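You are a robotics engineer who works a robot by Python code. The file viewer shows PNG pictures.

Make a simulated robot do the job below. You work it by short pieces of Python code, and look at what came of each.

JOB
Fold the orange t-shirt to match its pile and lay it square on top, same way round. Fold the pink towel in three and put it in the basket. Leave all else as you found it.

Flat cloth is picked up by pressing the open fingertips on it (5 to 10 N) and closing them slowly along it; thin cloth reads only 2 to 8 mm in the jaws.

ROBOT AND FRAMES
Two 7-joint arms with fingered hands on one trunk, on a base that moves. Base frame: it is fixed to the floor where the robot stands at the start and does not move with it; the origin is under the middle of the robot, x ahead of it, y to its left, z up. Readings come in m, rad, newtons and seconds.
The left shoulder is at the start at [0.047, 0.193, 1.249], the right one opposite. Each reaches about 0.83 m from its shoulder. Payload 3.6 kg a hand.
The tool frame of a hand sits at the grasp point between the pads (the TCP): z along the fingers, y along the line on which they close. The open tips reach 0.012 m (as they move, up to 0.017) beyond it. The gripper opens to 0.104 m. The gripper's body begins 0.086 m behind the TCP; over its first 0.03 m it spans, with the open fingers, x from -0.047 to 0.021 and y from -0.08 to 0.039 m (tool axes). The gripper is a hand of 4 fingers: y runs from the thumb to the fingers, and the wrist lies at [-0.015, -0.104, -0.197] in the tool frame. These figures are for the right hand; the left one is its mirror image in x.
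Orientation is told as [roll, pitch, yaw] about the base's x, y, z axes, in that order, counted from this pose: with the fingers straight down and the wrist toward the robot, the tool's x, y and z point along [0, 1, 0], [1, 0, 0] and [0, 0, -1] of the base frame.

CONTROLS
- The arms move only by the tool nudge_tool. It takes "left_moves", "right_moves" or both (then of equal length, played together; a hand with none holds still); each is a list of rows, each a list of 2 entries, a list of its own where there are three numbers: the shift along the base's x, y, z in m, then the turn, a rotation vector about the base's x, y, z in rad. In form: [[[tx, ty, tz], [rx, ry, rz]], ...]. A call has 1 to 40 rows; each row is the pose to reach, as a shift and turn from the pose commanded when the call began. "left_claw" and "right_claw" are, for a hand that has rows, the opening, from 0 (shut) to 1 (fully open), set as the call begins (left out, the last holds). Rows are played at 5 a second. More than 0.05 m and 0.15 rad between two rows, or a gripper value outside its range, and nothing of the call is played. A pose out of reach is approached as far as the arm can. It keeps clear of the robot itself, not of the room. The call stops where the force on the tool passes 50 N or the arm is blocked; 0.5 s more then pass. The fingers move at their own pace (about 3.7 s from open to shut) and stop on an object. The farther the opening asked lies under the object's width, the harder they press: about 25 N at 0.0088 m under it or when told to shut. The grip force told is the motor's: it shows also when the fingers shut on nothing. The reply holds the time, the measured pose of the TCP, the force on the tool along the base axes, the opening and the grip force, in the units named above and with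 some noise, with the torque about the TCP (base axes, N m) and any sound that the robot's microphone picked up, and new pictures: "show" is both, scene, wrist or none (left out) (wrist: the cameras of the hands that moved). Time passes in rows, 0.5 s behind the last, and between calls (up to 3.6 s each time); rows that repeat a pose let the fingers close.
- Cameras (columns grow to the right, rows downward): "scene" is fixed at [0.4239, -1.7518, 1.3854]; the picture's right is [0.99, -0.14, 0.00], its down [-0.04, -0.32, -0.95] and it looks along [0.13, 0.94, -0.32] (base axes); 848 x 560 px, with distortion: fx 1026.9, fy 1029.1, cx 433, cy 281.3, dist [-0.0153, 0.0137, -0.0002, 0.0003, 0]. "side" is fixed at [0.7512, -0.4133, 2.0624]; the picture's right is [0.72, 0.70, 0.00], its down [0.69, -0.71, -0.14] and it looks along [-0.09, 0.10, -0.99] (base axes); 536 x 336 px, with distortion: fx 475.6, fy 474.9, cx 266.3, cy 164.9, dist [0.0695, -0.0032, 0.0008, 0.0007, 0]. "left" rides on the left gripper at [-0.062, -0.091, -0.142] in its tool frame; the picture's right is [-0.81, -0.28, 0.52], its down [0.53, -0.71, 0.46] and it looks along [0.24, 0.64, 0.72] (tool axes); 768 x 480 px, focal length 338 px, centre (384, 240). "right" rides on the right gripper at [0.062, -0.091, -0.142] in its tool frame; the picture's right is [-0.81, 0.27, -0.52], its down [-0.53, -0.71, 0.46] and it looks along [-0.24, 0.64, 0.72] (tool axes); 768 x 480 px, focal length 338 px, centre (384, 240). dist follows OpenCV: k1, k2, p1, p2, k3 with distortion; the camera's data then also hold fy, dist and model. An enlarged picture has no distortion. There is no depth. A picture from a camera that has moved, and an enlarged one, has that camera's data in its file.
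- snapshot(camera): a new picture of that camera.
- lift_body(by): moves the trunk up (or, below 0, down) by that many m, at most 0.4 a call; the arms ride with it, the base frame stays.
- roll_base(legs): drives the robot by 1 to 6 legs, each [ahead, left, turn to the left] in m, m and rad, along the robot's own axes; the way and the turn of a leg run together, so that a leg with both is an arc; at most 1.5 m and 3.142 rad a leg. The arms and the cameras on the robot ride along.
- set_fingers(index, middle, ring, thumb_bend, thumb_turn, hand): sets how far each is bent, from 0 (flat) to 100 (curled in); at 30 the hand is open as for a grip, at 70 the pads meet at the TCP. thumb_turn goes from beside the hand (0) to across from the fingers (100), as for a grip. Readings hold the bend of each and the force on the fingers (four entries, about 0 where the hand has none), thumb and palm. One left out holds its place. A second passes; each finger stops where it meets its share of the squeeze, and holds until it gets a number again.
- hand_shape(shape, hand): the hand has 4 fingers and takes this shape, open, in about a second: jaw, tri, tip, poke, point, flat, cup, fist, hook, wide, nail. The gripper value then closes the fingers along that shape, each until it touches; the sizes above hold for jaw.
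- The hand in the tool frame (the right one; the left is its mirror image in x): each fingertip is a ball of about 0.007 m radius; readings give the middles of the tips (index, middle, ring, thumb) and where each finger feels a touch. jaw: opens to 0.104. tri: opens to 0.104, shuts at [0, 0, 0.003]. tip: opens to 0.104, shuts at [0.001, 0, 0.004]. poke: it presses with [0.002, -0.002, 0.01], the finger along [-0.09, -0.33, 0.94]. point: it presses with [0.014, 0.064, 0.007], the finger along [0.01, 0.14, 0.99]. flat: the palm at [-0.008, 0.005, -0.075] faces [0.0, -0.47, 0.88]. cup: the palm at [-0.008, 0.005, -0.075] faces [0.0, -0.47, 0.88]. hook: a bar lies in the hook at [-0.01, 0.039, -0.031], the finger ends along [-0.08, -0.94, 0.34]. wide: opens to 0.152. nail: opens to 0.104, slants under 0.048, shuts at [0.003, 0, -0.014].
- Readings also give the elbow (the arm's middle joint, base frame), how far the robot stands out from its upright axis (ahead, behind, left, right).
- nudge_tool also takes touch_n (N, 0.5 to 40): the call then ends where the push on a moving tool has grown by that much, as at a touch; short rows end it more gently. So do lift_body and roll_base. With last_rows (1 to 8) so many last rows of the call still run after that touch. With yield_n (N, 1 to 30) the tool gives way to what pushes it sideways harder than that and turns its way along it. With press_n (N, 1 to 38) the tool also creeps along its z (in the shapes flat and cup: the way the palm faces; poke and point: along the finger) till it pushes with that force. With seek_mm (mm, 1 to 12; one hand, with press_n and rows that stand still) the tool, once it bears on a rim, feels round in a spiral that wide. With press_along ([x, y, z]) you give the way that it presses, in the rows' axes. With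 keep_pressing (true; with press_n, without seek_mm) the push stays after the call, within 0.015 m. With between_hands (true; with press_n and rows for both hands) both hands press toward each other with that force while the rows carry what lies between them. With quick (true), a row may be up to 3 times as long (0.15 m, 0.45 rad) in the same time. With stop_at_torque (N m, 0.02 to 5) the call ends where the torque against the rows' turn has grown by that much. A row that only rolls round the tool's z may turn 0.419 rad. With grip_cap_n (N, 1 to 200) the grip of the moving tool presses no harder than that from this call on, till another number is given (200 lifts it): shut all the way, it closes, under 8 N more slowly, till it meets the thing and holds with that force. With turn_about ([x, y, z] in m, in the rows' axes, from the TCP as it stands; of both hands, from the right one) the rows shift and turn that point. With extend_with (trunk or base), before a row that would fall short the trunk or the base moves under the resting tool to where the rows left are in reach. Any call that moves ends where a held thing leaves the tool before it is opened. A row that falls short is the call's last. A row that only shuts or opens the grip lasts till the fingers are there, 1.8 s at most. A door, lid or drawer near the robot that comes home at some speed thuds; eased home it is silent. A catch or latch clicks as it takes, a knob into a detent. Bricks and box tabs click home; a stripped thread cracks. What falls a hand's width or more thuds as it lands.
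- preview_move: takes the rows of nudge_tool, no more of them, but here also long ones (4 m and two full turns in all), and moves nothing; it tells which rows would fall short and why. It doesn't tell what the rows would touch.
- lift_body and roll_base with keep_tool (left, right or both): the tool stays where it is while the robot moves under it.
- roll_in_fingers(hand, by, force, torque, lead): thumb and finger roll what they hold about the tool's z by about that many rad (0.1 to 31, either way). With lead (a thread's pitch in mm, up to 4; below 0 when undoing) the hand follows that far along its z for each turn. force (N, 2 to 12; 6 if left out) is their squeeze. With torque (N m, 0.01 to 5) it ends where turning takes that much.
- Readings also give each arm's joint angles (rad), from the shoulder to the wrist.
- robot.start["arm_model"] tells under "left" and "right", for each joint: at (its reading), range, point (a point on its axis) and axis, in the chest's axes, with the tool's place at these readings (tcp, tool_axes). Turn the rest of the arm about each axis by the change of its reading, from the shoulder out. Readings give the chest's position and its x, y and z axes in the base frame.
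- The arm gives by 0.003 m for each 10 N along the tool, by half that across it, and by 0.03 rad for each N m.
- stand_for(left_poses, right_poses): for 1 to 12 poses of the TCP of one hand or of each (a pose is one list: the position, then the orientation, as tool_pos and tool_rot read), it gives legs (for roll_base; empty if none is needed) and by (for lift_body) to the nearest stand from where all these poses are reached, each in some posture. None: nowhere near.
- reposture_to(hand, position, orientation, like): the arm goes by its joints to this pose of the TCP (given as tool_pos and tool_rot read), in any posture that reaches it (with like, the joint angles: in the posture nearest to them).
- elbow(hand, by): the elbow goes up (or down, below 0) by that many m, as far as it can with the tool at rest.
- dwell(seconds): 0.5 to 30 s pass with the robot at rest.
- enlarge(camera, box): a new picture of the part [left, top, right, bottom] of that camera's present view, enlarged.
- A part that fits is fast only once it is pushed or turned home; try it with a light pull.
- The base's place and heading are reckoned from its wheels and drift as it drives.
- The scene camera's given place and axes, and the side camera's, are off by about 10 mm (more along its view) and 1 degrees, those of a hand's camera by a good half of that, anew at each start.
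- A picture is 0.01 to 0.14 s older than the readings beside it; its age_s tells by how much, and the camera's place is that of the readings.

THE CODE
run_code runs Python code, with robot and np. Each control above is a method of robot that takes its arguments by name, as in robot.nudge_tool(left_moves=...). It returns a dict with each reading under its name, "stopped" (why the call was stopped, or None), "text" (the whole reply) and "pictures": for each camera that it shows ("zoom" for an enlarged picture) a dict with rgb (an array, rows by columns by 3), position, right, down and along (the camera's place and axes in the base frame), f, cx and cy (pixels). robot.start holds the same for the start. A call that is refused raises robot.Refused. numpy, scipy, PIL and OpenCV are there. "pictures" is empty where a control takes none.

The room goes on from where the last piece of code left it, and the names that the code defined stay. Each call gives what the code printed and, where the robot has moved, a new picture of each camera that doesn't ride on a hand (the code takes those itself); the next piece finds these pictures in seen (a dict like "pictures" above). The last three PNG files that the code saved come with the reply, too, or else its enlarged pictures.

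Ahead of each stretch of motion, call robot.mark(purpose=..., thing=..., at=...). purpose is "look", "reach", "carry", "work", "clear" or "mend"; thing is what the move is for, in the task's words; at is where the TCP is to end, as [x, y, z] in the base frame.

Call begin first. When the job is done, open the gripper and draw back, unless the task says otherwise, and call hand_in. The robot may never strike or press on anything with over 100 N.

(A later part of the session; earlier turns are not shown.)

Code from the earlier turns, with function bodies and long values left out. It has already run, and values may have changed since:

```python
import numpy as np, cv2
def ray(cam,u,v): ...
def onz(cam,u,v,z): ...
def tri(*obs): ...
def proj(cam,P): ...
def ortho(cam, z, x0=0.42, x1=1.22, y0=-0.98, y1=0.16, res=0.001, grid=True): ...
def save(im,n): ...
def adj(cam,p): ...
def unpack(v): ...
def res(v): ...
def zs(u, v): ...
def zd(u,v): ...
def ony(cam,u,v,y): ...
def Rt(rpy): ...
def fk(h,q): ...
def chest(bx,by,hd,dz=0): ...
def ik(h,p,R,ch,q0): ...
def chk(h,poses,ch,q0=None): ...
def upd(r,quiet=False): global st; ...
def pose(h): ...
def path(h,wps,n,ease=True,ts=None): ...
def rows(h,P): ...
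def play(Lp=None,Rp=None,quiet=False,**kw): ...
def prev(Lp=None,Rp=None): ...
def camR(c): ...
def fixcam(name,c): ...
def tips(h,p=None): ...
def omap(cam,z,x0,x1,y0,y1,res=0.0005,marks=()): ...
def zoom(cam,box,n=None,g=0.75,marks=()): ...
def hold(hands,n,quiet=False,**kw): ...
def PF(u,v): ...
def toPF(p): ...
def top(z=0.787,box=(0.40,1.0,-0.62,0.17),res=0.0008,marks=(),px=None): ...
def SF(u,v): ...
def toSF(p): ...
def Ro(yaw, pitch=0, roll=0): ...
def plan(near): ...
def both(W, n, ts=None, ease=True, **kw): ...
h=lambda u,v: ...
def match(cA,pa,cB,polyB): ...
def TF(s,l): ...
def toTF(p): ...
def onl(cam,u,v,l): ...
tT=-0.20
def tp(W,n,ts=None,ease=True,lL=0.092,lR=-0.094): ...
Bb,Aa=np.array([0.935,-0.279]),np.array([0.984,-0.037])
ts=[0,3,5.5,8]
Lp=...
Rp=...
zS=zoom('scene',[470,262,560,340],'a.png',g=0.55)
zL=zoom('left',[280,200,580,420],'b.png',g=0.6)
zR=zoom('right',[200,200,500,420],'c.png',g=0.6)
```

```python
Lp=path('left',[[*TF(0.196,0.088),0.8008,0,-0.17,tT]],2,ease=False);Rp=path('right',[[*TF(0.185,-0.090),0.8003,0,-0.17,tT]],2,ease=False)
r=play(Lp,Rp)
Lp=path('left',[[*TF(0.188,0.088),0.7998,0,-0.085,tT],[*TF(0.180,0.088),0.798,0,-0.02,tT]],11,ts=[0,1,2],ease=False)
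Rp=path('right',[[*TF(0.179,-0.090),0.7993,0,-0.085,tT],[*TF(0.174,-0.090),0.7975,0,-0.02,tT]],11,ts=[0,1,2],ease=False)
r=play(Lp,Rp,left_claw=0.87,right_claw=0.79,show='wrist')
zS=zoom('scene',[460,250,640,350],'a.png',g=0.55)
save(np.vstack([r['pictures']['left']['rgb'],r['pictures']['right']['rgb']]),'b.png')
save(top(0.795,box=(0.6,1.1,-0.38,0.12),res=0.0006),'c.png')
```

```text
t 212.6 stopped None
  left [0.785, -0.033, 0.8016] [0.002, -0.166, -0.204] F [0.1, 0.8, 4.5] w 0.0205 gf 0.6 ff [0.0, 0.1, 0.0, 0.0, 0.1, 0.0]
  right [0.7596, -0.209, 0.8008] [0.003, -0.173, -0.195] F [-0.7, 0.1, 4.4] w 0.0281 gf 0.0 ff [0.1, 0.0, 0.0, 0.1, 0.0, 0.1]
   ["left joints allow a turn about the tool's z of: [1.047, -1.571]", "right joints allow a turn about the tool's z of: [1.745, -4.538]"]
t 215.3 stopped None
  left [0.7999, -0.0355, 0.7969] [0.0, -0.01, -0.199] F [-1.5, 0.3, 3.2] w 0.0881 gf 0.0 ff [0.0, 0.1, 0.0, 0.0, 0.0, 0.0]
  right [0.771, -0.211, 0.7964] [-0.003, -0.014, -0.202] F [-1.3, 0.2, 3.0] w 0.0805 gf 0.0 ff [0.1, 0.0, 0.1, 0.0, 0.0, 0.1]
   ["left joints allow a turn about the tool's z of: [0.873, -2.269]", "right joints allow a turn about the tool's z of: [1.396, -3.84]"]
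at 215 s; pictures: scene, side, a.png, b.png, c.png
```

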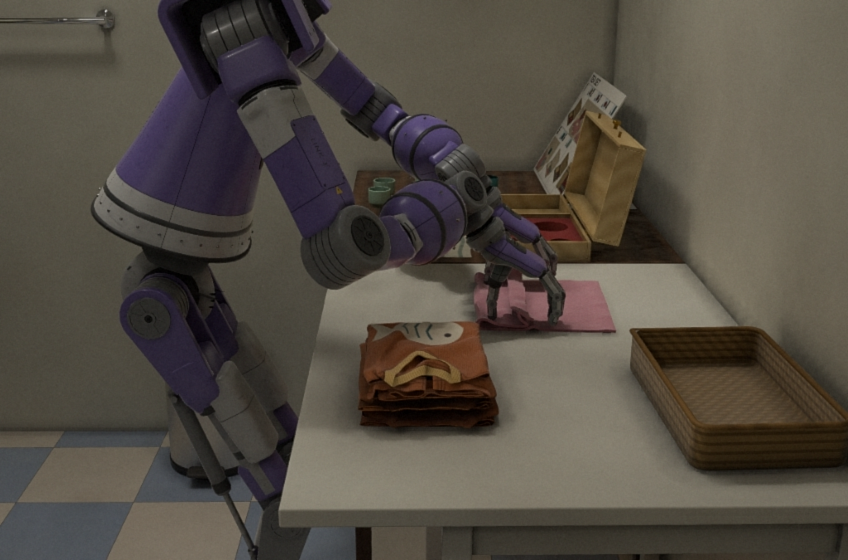

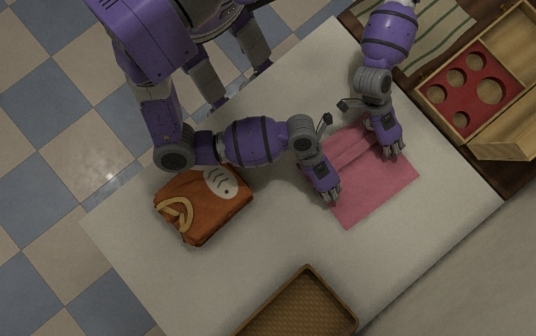

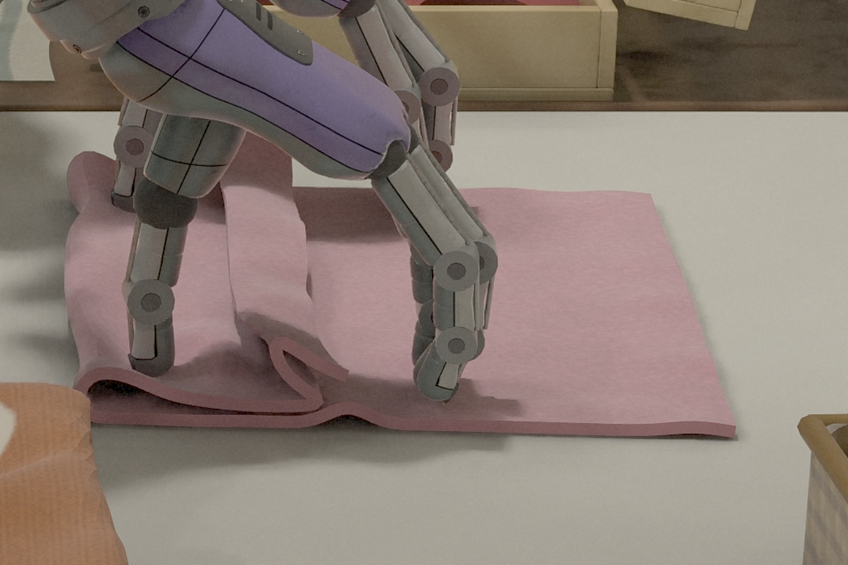

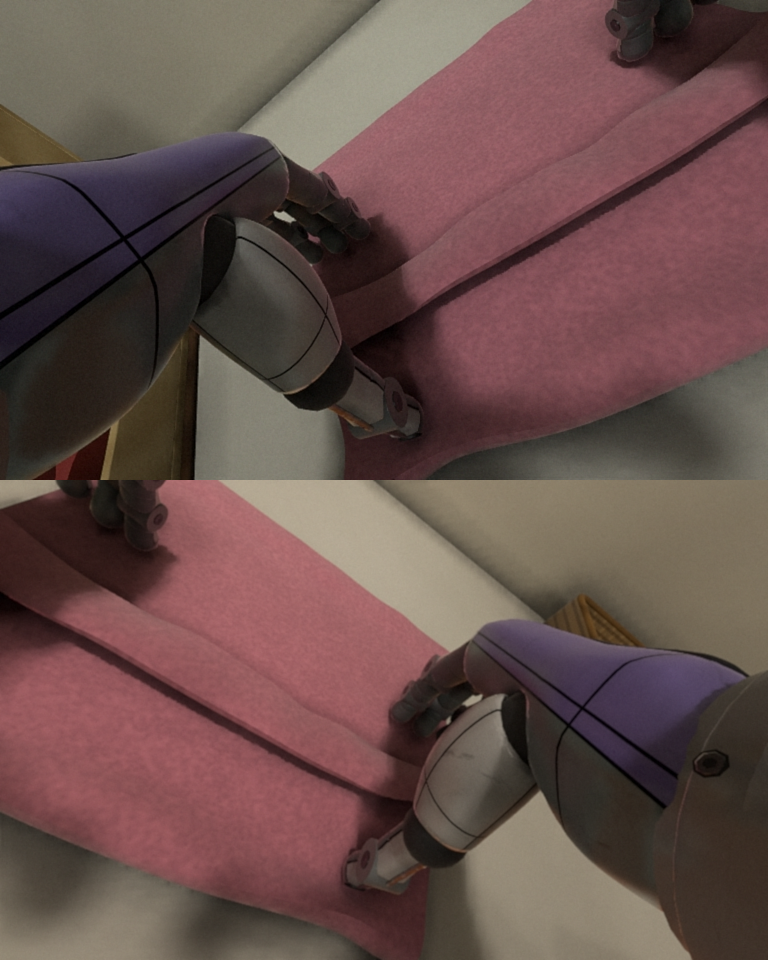

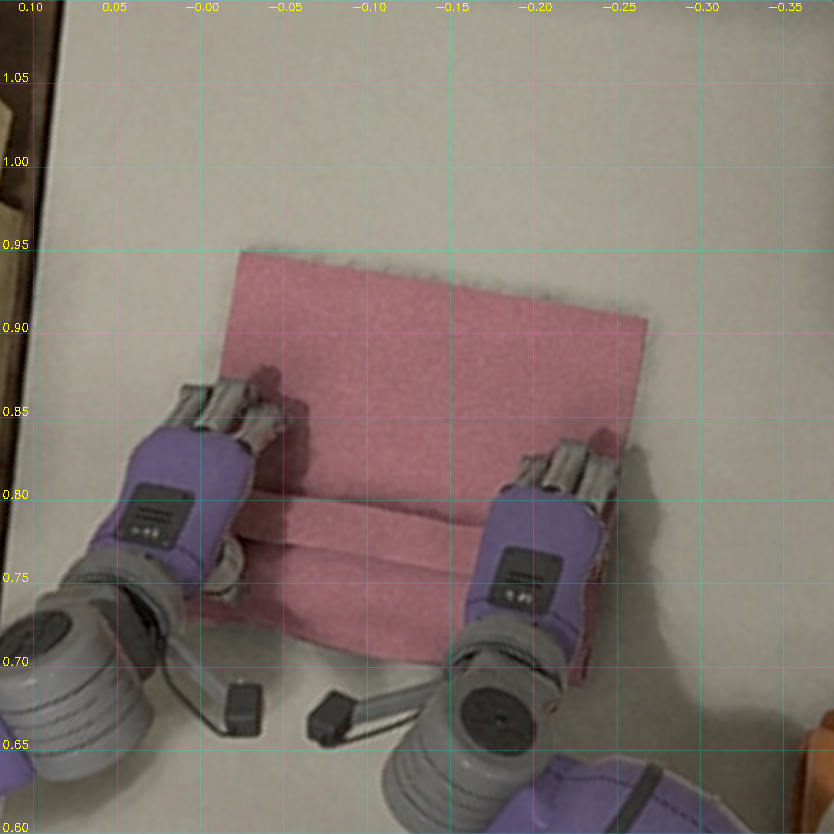

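```python
print(pose('left'),pose('right'))
zoom('scene',[450,220,680,350],'a.png')
rl=robot.snapshot(camera='left'); rr=robot.snapshot(camera='right')
from PIL import Image
im=np.vstack([rl['pictures']['left']['rgb'],rr['pictures']['right']['rgb']])
Image.fromarray(im).save('b.png')
save(top(0.795,box=(0.6,1.1,-0.38,0.12),res=0.0006),'c.png')
```

```text
[ 0.7999 -0.0355  0.7969  0.     -0.01   -0.199 ] [ 0.771  -0.211   0.7964 -0.003  -0.014  -0.202 ]
at 215 s; pictures: a.png, b.png, c.png
```

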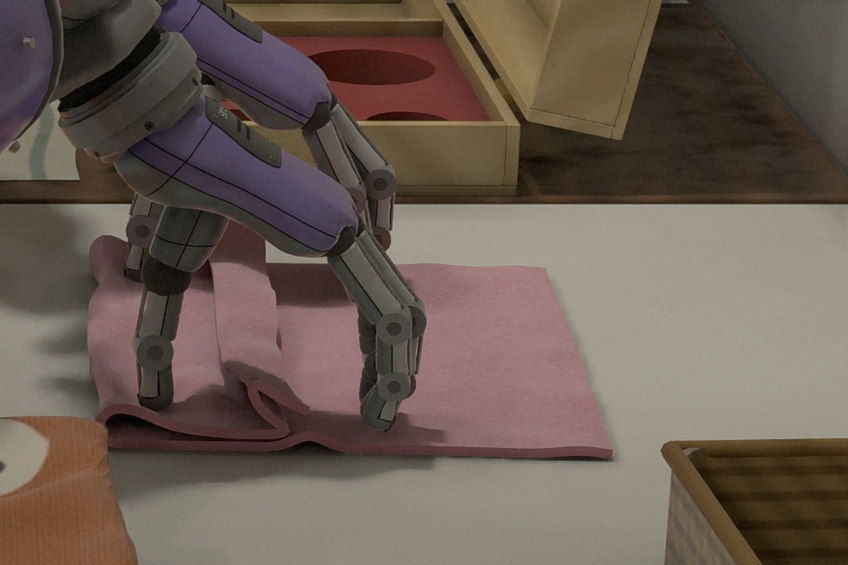

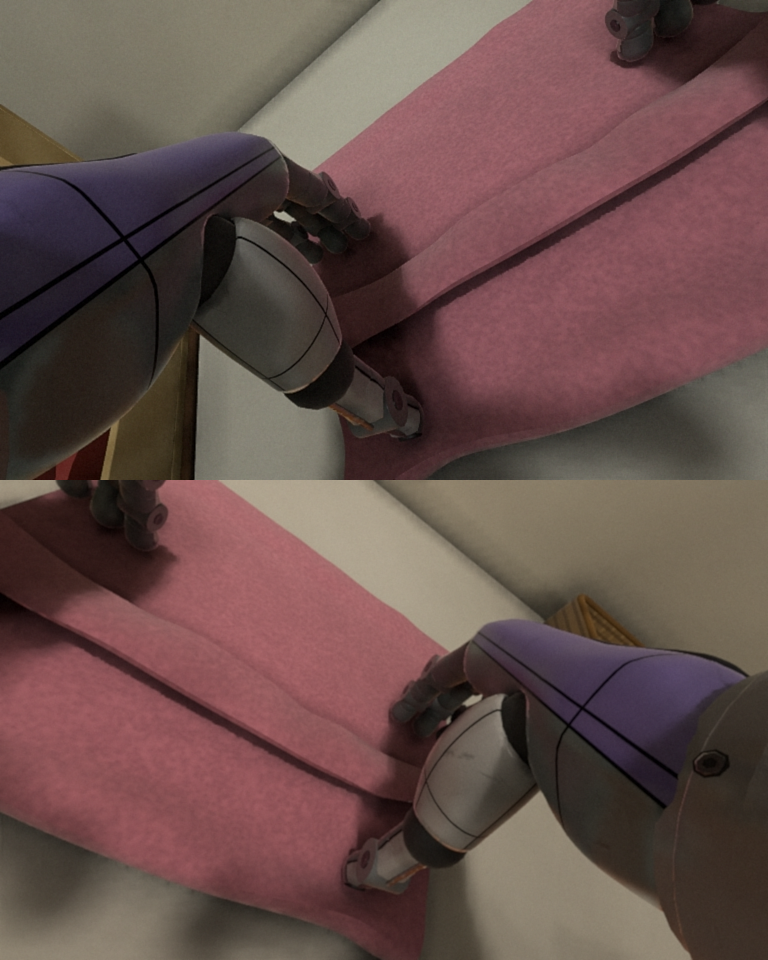

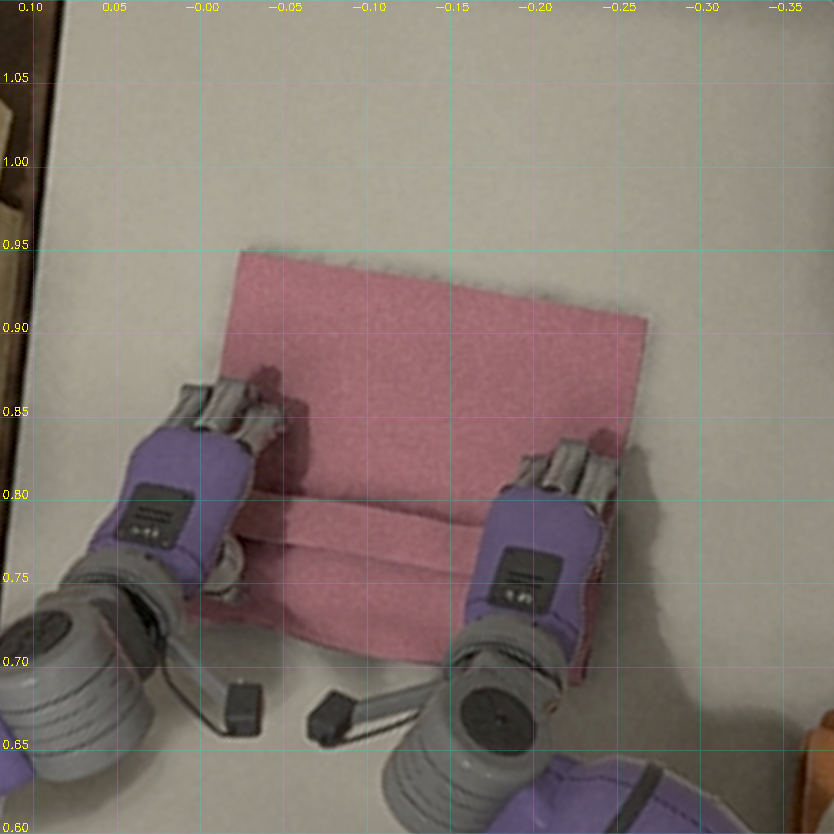

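```python
A=np.array([0.949,-0.025]);B=np.array([0.909,-0.269])
F=(A+B)/2; bT=(A-B)/np.linalg.norm(A-B); aT=np.array([-bT[1],bT[0]]); 
if aT[0]>0: aT=-aT
tT=np.arctan2(-aT[1],-aT[0]); print(F,aT,bT,tT)
z=zoom('scene',[465,280,565,345],'a.png',g=0.65)
print(z['rgb'].shape)
for h in('left','right'):
    print(h,toTF(pose(h)),[ (toTF(t).round(3),round(t[2],3)) for t in tips(h)])
zl=zoom('left',[300,100,700,400],'b.png',g=0.6)
zr=zoom('right',[100,50,500,400],'c.png',g=0.6)
zs=z
```

```text
[ 0.929 -0.147] [-0.9868  0.1618] [0.1618 0.9868] -0.16248910921720305
(565, 848, 3)
left [0.1454 0.0891] [(array([0.094, 0.08 ]), np.float64(0.794)), (array([0.092, 0.098]), np.float64(0.794)), (array([0.091, 0.114]), np.float64(0.798)), (array([0.197, 0.091]), np.float64(0.793))]
right [ 0.1456 -0.0887] [(array([ 0.097, -0.084]), np.float64(0.793)), (array([ 0.098, -0.102]), np.float64(0.793)), (array([ 0.098, -0.117]), np.float64(0.797)), (array([ 0.193, -0.088]), np.float64(0.793))]
at 215 s; pictures: a.png, b.png, c.png
```

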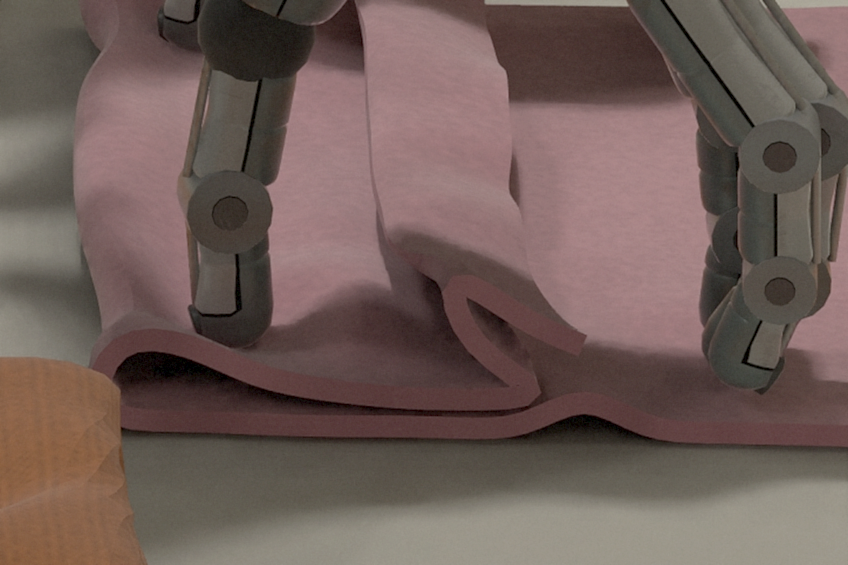

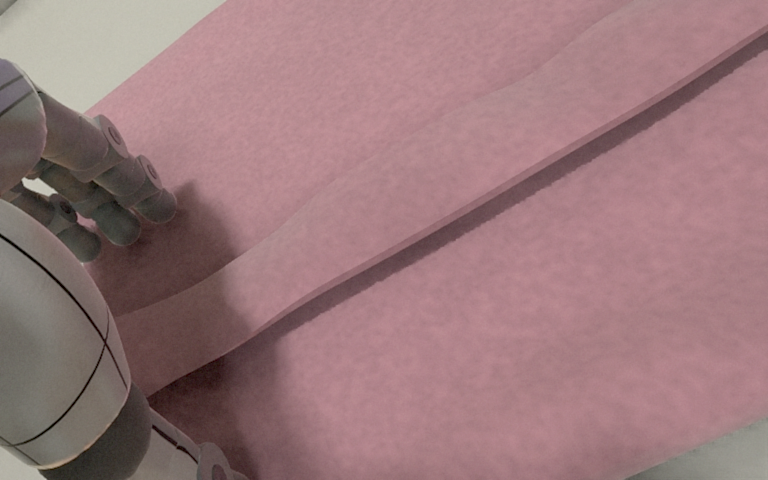

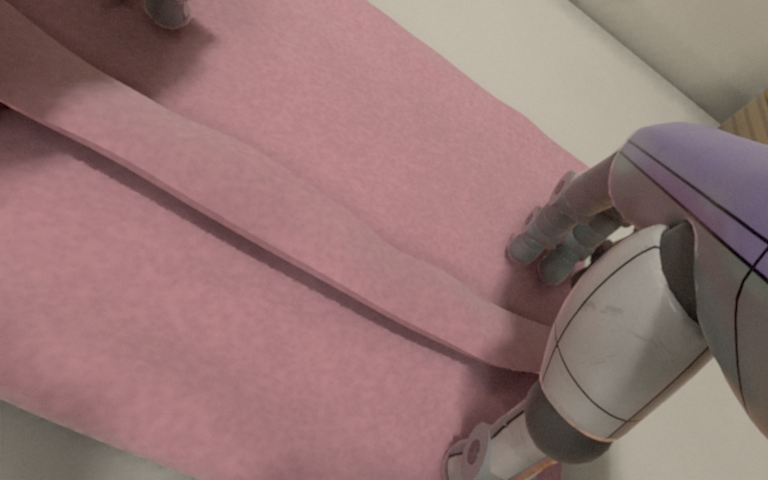

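```python
pts=[(848,436),(680,432),(585,403),(500,427),(120,420),(100,380),(145,340),(270,380),(420,398),(530,393),(470,335),(455,287),(583,345)]
P=[onl(zs,u,v,-0.124) for u,v in pts]
L=0
for i,p in enumerate(P):
    if i: L+=np.linalg.norm(P[i]-P[i-1])
    print(pts[i],toTF(p).round(4),round(p[2],4),round(L,4))
```

```text
(848, 436) [ 0.0804 -0.124 ] 0.7908 0
(680, 432) [ 0.112 -0.124] 0.7911 0.0317
(585, 403) [ 0.1301 -0.124 ] 0.7967 0.0506
(500, 427) [ 0.146 -0.124] 0.7915 0.0673
(120, 420) [ 0.2178 -0.124 ] 0.7917 0.1391
(100, 380) [ 0.2217 -0.124 ] 0.7998 0.148
(145, 340) [ 0.2134 -0.124 ] 0.808 0.1597
(270, 380) [ 0.1896 -0.124 ] 0.8003 0.1847
(420, 398) [ 0.1613 -0.124 ] 0.7971 0.2132
(530, 393) [ 0.1406 -0.124 ] 0.7985 0.2339
(470, 335) [ 0.1522 -0.124 ] 0.81 0.2503
(455, 287) [ 0.1553 -0.124 ] 0.8196 0.2604
(583, 345) [ 0.1309 -0.124 ] 0.8083 0.2873
at 215 s; pictures: none, as the robot has not moved
```

```python
robot.mark(purpose='reach',thing='pink towel',at=[*TF(0.211,0.0),0.80])
Lp,Rp=tp([(0.148,0.825,0),(0.175,0.845,0),(0.205,0.840,0),(0.211,0.826,0)],10,lL=0.088,lR=-0.088)
play(Lp,Rp,left_claw=0.36,right_claw=0.36)
zs=zoom('scene',[455,270,565,345],'a.png',g=0.65)
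save(top(0.80,box=(0.6,1.1,-0.38,0.12),res=0.0006),'c.png')
rl=robot.snapshot(camera='left'); rr=robot.snapshot(camera='right')
Image.fromarray(np.vstack([rl['pictures']['left']['rgb'],rr['pictures']['right']['rgb']])).save('b.png')
for h in('left','right'):
    print(h,toTF(pose(h)),[ (toTF(t).round(3),round(t[2],3)) for t in tips(h)])
```

```text
t 217.9 stopped None
  left [0.7356, -0.0264, 0.8246] [0.002, -0.005, -0.166] F [-0.1, 0.3, -0.1] w 0.0377 gf 0.0 ff [0.0, 0.0, 0.0, 0.0, 0.1, 0.1]
  right [0.7067, -0.2, 0.825] [0.0, -0.005, -0.164] F [0.2, 0.2, -0.6] w 0.0384 gf 0.0 ff [0.1, 0.0, 0.0, 0.0, 0.0, 0.0]
   ["left joints allow a turn about the tool's z of: [1.047, -1.047]", "right joints allow a turn about the tool's z of: [1.047, -4.538]"]
left [0.2104 0.0877] [(array([0.184, 0.082]), np.float64(0.821)), (array([0.185, 0.098]), np.float64(0.821)), (array([0.185, 0.114]), np.float64(0.825)), (array([0.238, 0.088]), np.float64(0.821))]
right [ 0.2108 -0.0883] [(array([ 0.185, -0.082]), np.float64(0.822)), (array([ 0.185, -0.099]), np.float64(0.821)), (array([ 0.185, -0.115]), np.float64(0.826)), (array([ 0.238, -0.088]), np.float64(0.822))]
at 218 s; pictures: scene, side, a.png, c.png, b.png
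```

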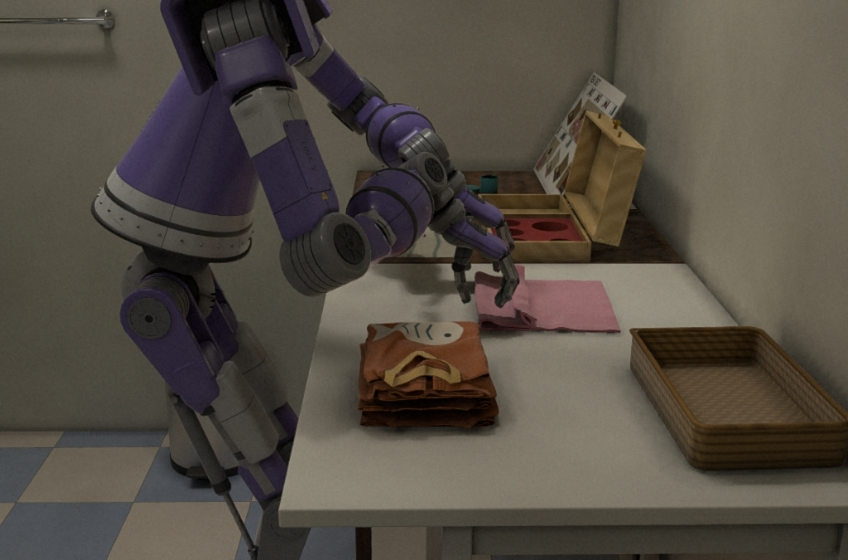

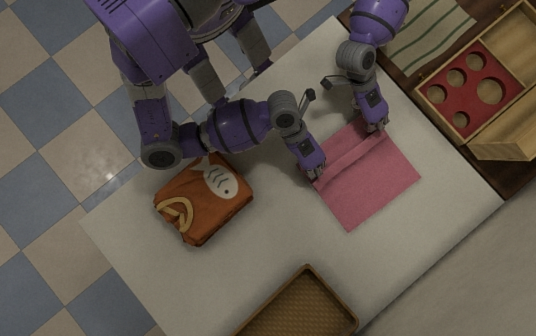

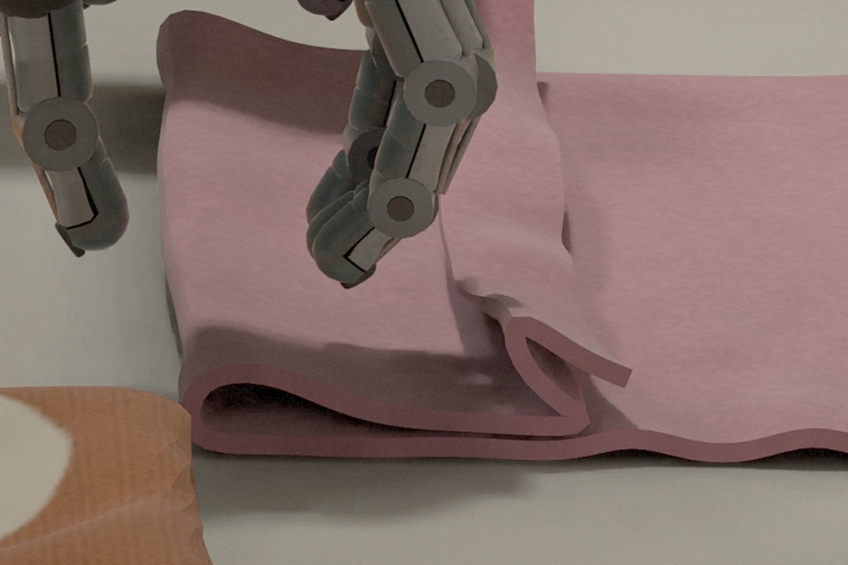

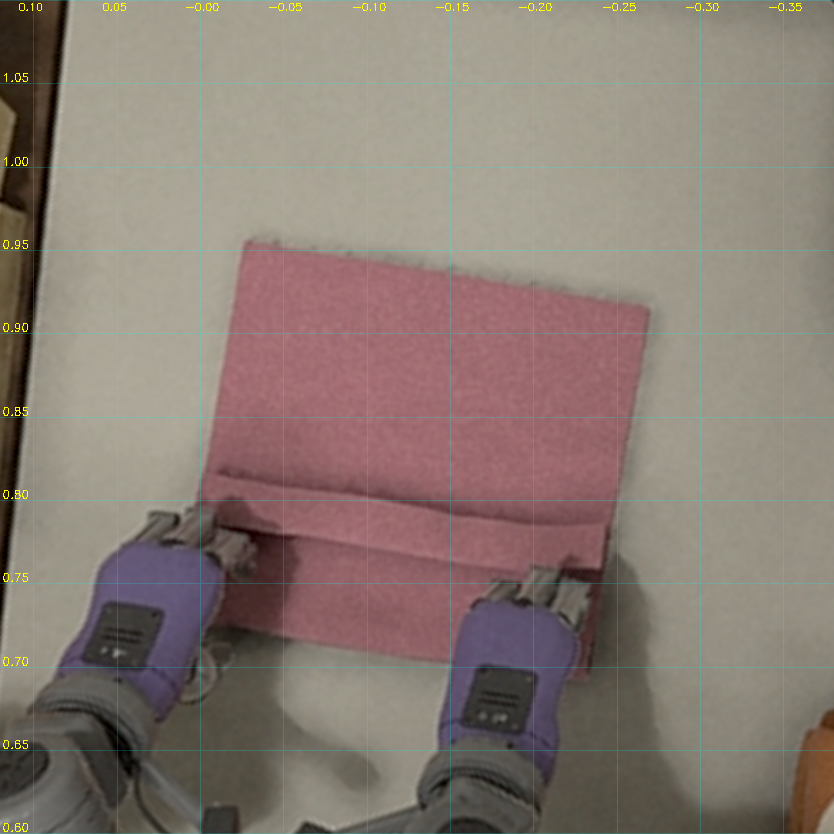

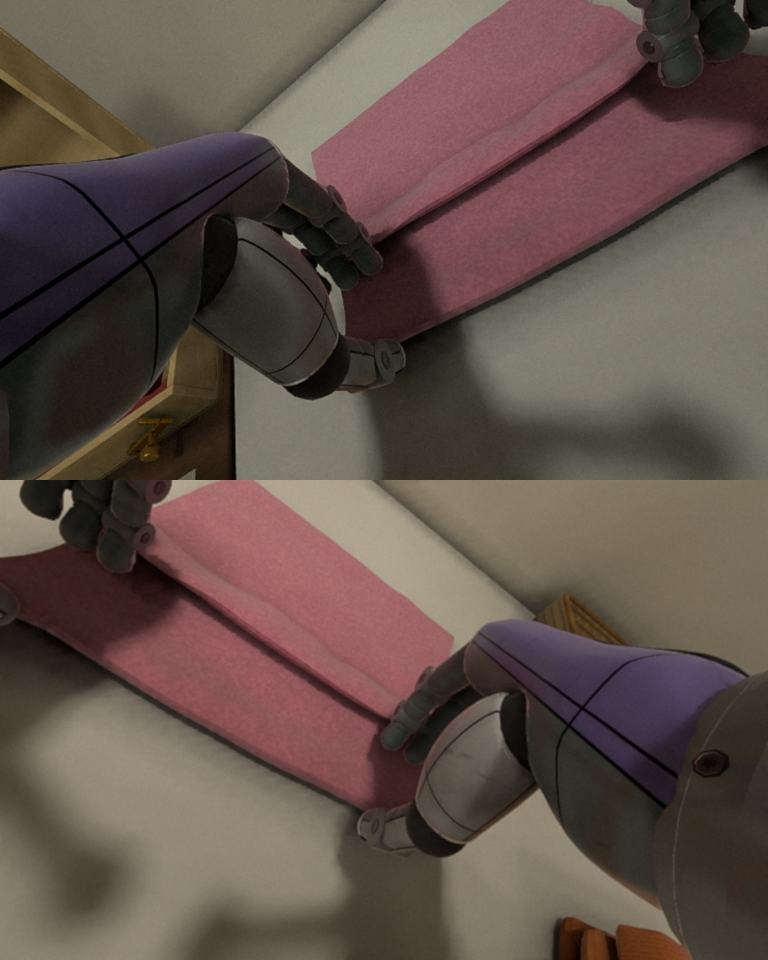

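```python
for uv in [(190,415),(240,373),(380,418),(577,420),(517,325),(630,378)]:
    p=onl(zs,*uv,-0.124); print(uv,toTF(p).round(4),round(p[2],4))
for uv in [(160,40),(190,12),(330,48)]:
    p=onl(zs,*uv,0.124); print(uv,toTF(p).round(4),round(p[2],4))
Lp,Rp=tp([(0.2115,0.7995,0)],5,lL=0.088,lR=-0.088)
play(Lp,Rp)
zs=zoom('scene',[455,270,565,345],'a.png',g=0.65)
```

```text
(190, 415) [ 0.2181 -0.124 ] 0.798
(240, 373) [ 0.2077 -0.124 ] 0.8077
(380, 418) [ 0.1779 -0.124 ] 0.798
(577, 420) [ 0.1362 -0.124 ] 0.7982
(517, 325) [ 0.1495 -0.124 ] 0.8194
(630, 378) [ 0.1253 -0.124 ] 0.8079
(160, 40) [0.2233 0.124 ] 0.8004
(190, 12) [0.2162 0.124 ] 0.8076
(330, 48) [0.1821 0.124 ] 0.7989
t 219.4 stopped None
  left [0.7344, -0.0255, 0.7999] [0.0, 0.002, -0.155] F [0.0, -0.3, 1.2] w 0.0377 gf 0.0 ff [0.0, 0.0, 0.1, 0.0, 0.0, 0.0]
  right [0.7068, -0.2001, 0.7996] [0.0, 0.003, -0.164] F [-0.1, -0.2, 0.5] w 0.0384 gf 0.1 ff [0.0, 0.0, 0.0, 0.0, 0.0, 0.0]
   ["left joints allow a turn about the tool's z of: [1.047, -1.047]", "right joints allow a turn about the tool's z of: [1.222, -4.363]"]
at 219 s; pictures: scene, side, a.png
```

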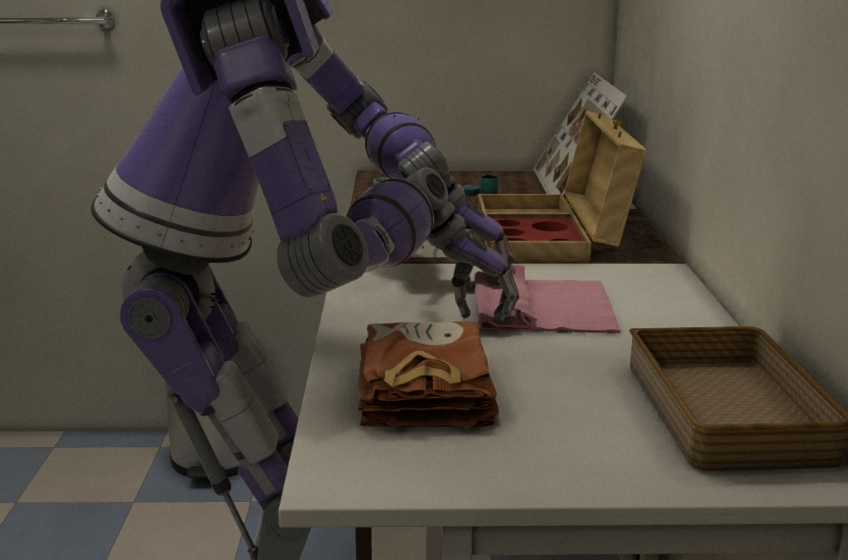

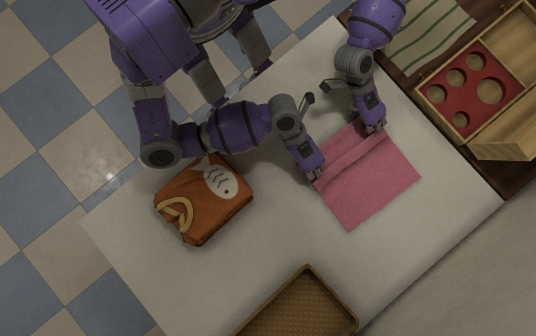

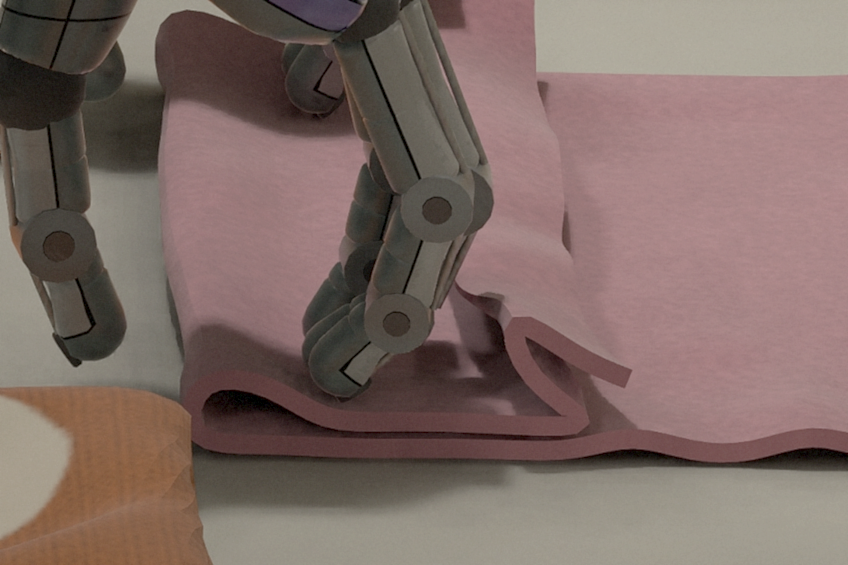

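```python
Lp,Rp=tp([(0.2235,0.799,0)],7,ease=False,lL=0.088,lR=-0.088)
Lp=np.vstack([Lp,Lp[-1:],Lp[-1:]]);Rp=np.vstack([Rp,Rp[-1:],Rp[-1:]])
play(Lp,Rp,left_claw=0,right_claw=0,grip_cap_n=12)
zs=zoom('scene',[455,270,565,345],'a.png',g=0.65)
save(top(0.80,box=(0.6,1.1,-0.38,0.12),res=0.0006),'c.png')
rl=robot.snapshot(camera='left'); rr=robot.snapshot(camera='right')
Image.fromarray(np.vstack([rl['pictures']['left']['rgb'],rr['pictures']['right']['rgb']])).save('b.png')
```

```text
t 221.7 stopped None
  left [0.7229, -0.0238, 0.7992] [0.002, -0.003, -0.168] F [0.2, 0.1, 2.6] w 0.0 gf 12.1 ff [0.0, 0.1, 0.0, 0.0, 0.0, 0.0]
  right [0.6935, -0.1977, 0.7992] [0.0, 0.003, -0.164] F [0.0, -0.1, 2.1] w 0.0 gf 12.1 ff [0.0, 0.0, 0.0, 0.0, 0.0, 0.1]
   ["left joints allow a turn about the tool's z of: [1.047, -1.047]", "right joints allow a turn about the tool's z of: [1.222, -4.538]"]
at 222 s; pictures: scene, side, a.png, c.png, b.png
```

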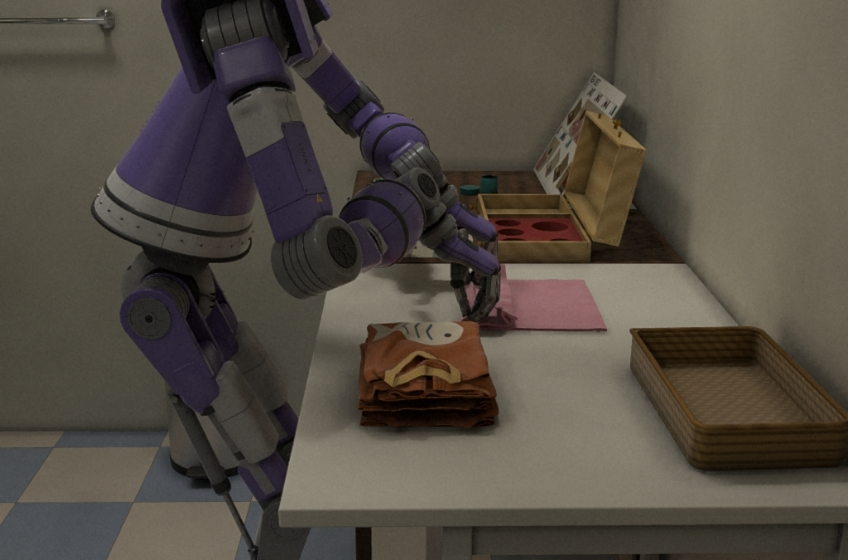

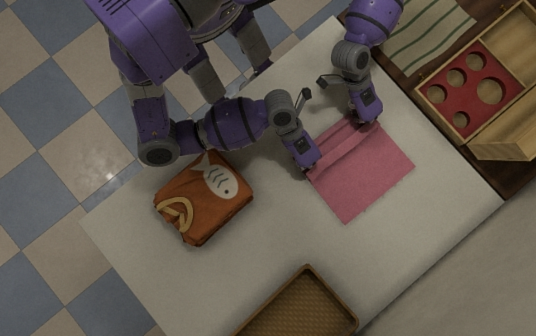

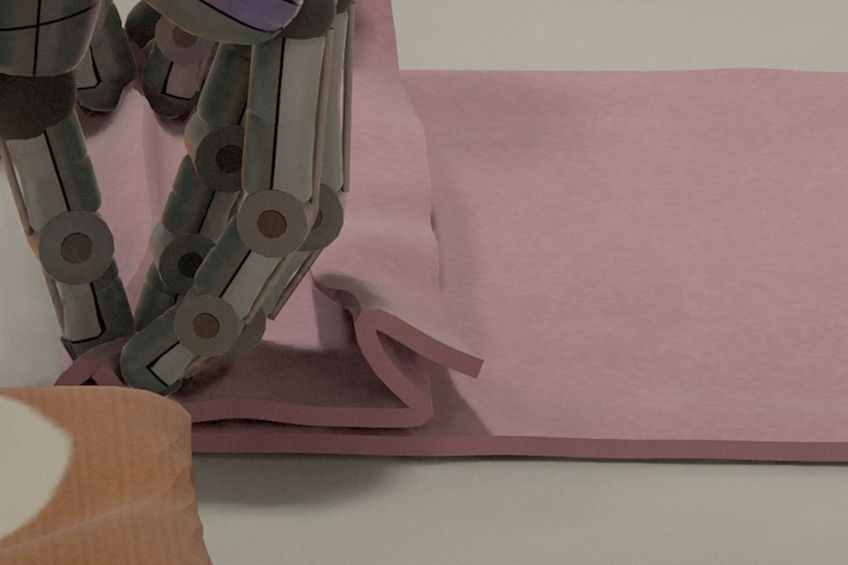

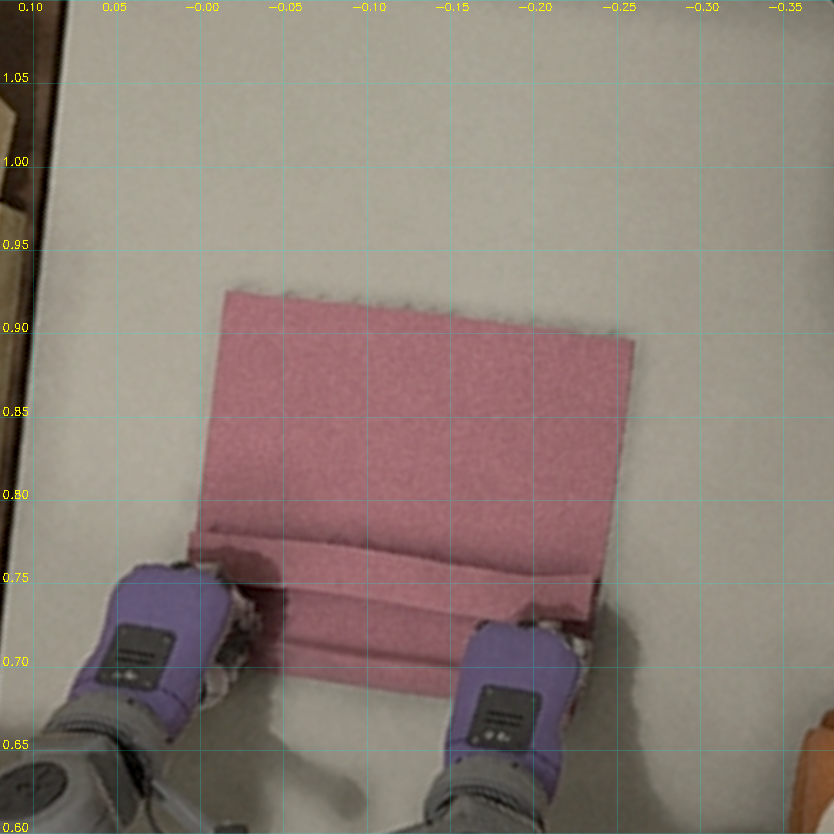

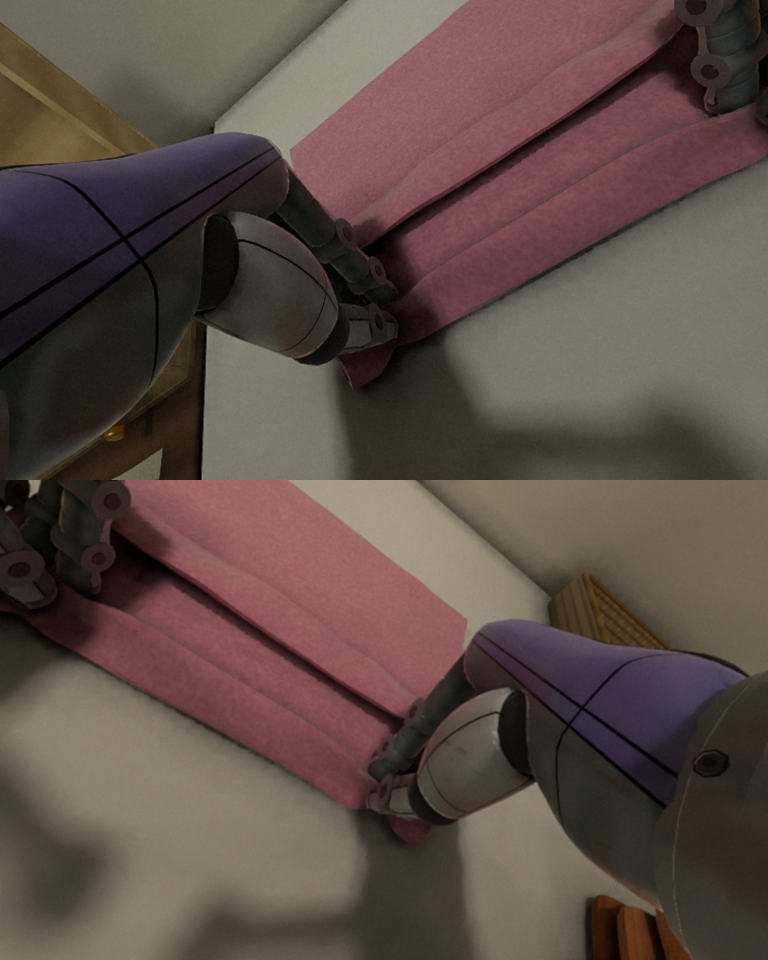

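```python
def setTF(A,B):
    global F,aT,bT,tT
    A=np.array(A);B=np.array(B)
    F=(A+B)/2; bT=(A-B)/np.linalg.norm(A-B); aT=np.array([-bT[1],bT[0]])
    if aT[0]>0: aT=-aT
    tT=np.arctan2(-aT[1],-aT[0]); print(F,aT,bT,tT)
setTF((0.925,-0.015),(0.896,-0.260))
print(toTF(pose('left')),toTF(pose('right')))
robot.mark(purpose='work',thing='pink towel',at=[*TF(0.12,0.0),0.925])
Lp,Rp=tp([(0.20,0.825,0),(0.18,0.875,0),(0.15,0.908,0),(0.118,0.925,0)],12,lL=0.091,lR=-0.086)
play(Lp,Rp)
zs=zoom('scene',[450,215,650,350],'a.png',g=0.65)
save(top(0.79,box=(0.6,1.1,-0.38,0.12),res=0.0006),'c.png')
rl=robot.snapshot(camera='left'); rr=robot.snapshot(camera='right')
Image.fromarray(np.vstack([rl['pictures']['left']['rgb'],rr['pictures']['right']['rgb']])).save('b.png')
```

```text
[ 0.9105 -0.1375] [-0.9931  0.1175] [0.1175 0.9931] -0.1178191399008304
[0.1997 0.0909] [ 0.2084 -0.0853]
t 224.6 stopped None
  left [0.8036, -0.0335, 0.9246] [0.0, -0.002, -0.119] F [-0.4, -0.3, -0.3] w 0.0 gf 12.0 ff [0.1, 0.0, 0.0, 0.0, 0.0, 0.0]
  right [0.7837, -0.2085, 0.9247] [-0.002, -0.002, -0.115] F [-0.3, 0.0, -0.4] w 0.0 gf 12.1 ff [0.0, 0.0, 0.1, 0.0, 0.0, 0.0]
   ["left joints allow a turn about the tool's z of: [3.84, -1.92]", "right joints allow a turn about the tool's z of: [0.524, -4.014]"]
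at 225 s; pictures: scene, side, a.png, c.png, b.png
```

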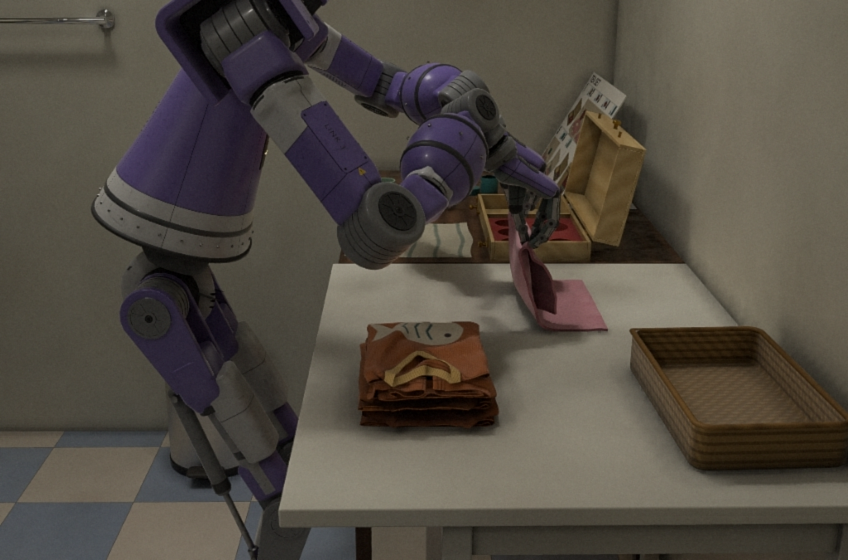

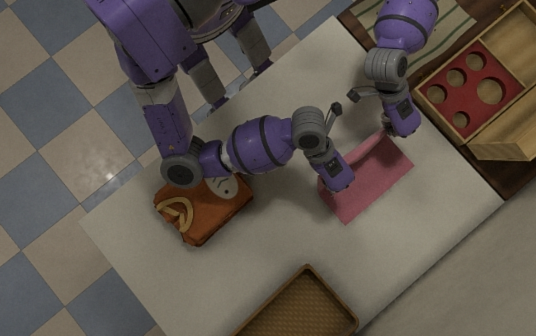

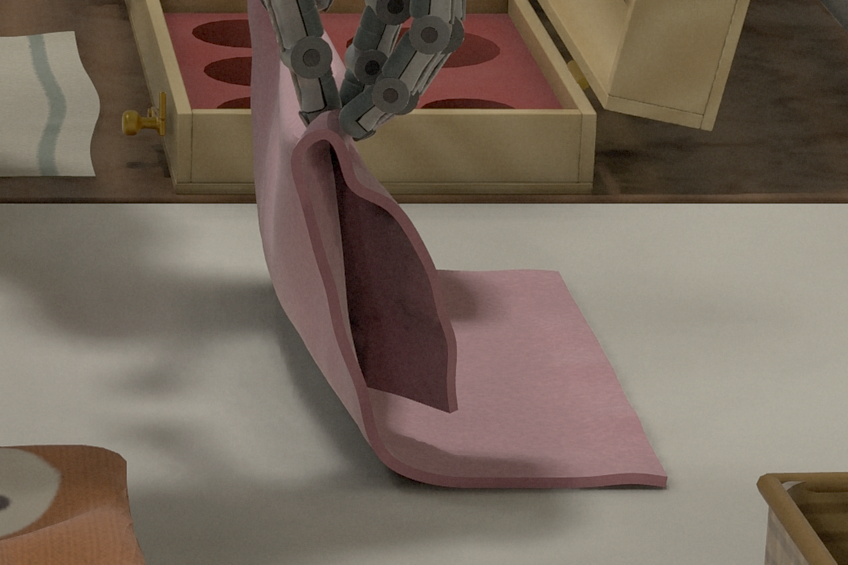

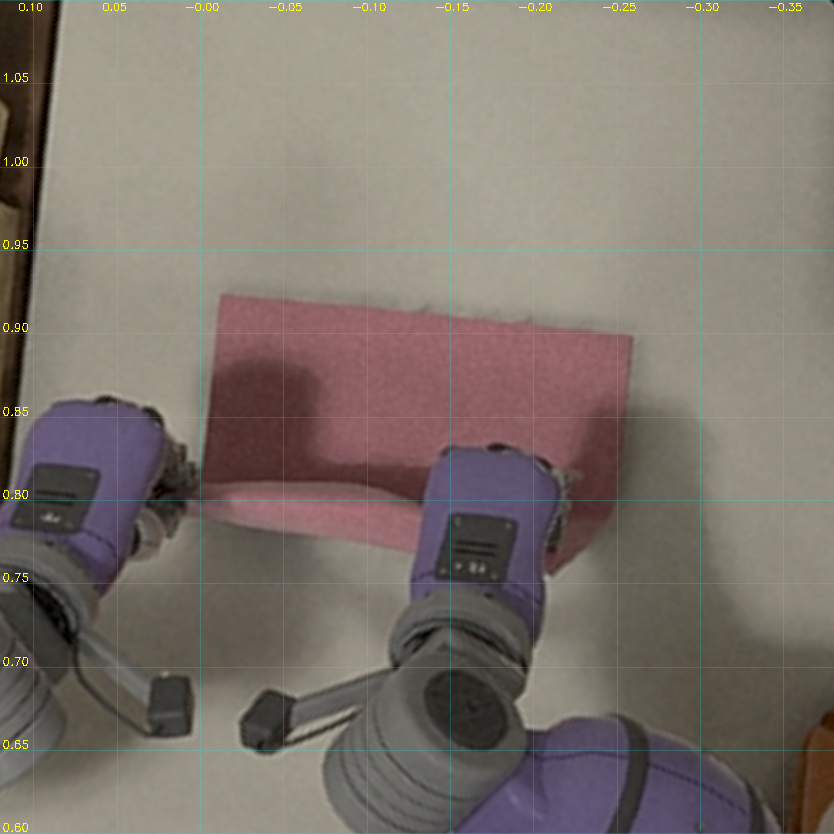

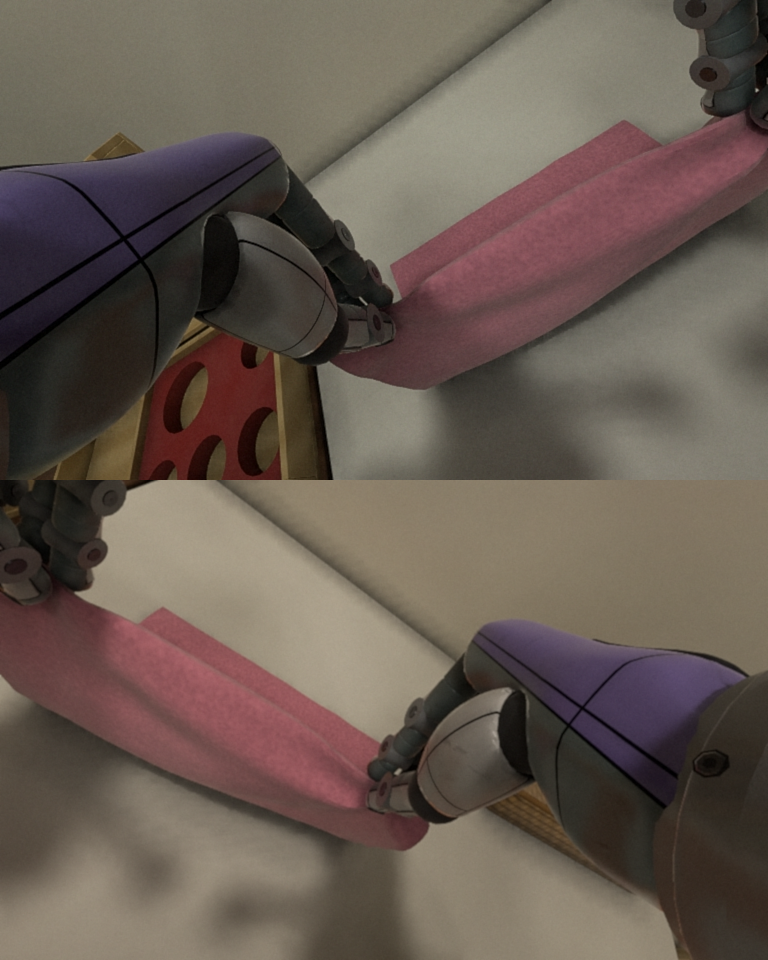

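```python
setTF((0.9235,-0.012),(0.898,-0.259))
pts=[(666,482),(560,482),(440,481),(395,466),(368,410),(335,310),(305,200),(300,155),(322,133),(342,150),(356,192),(395,212),(432,280),(452,340),(453,410)]
P=[onl(zs,u,v,-0.124) for u,v in pts]
L=0
for i,p in enumerate(P):
    if i: L+=np.linalg.norm(P[i]-P[i-1])
    print(pts[i],toTF(p).round(4),round(p[2],4),round(L,4))
print(toTF(pose('left')),toTF(pose('right')))
z2=zoom('scene',[490,225,590,340],'a.png',g=0.5)
zoom('side',[305,110,425,230],'b.png',g=0.6)
```

```text
[ 0.9107 -0.1355] [-0.9947  0.1027] [0.1027 0.9947] -0.10287441189606363
(666, 482) [-0.0015 -0.124 ] 0.7894 0
(560, 482) [ 0.0394 -0.124 ] 0.7896 0.0408
(440, 481) [ 0.0855 -0.124 ] 0.7903 0.087
(395, 466) [ 0.1031 -0.124 ] 0.7966 0.1056
(368, 410) [ 0.1142 -0.124 ] 0.8194 0.1311
(335, 310) [ 0.1282 -0.124 ] 0.8597 0.1737
(305, 200) [ 0.1409 -0.124 ] 0.9033 0.2191
(300, 155) [ 0.1433 -0.124 ] 0.9209 0.2369
(322, 133) [ 0.1354 -0.124 ] 0.9294 0.2485
(342, 150) [ 0.1277 -0.124 ] 0.9228 0.2587
(356, 192) [ 0.1219 -0.124 ] 0.9064 0.2761
(395, 212) [ 0.1069 -0.124 ] 0.8985 0.293
(432, 280) [ 0.0919 -0.124 ] 0.8715 0.3239
(452, 340) [ 0.0833 -0.124 ] 0.8475 0.3493
(453, 410) [ 0.0818 -0.124 ] 0.8193 0.3776
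[0.1171 0.0905] [ 0.1189 -0.0857]
at 225 s; pictures: a.png, b.png
```

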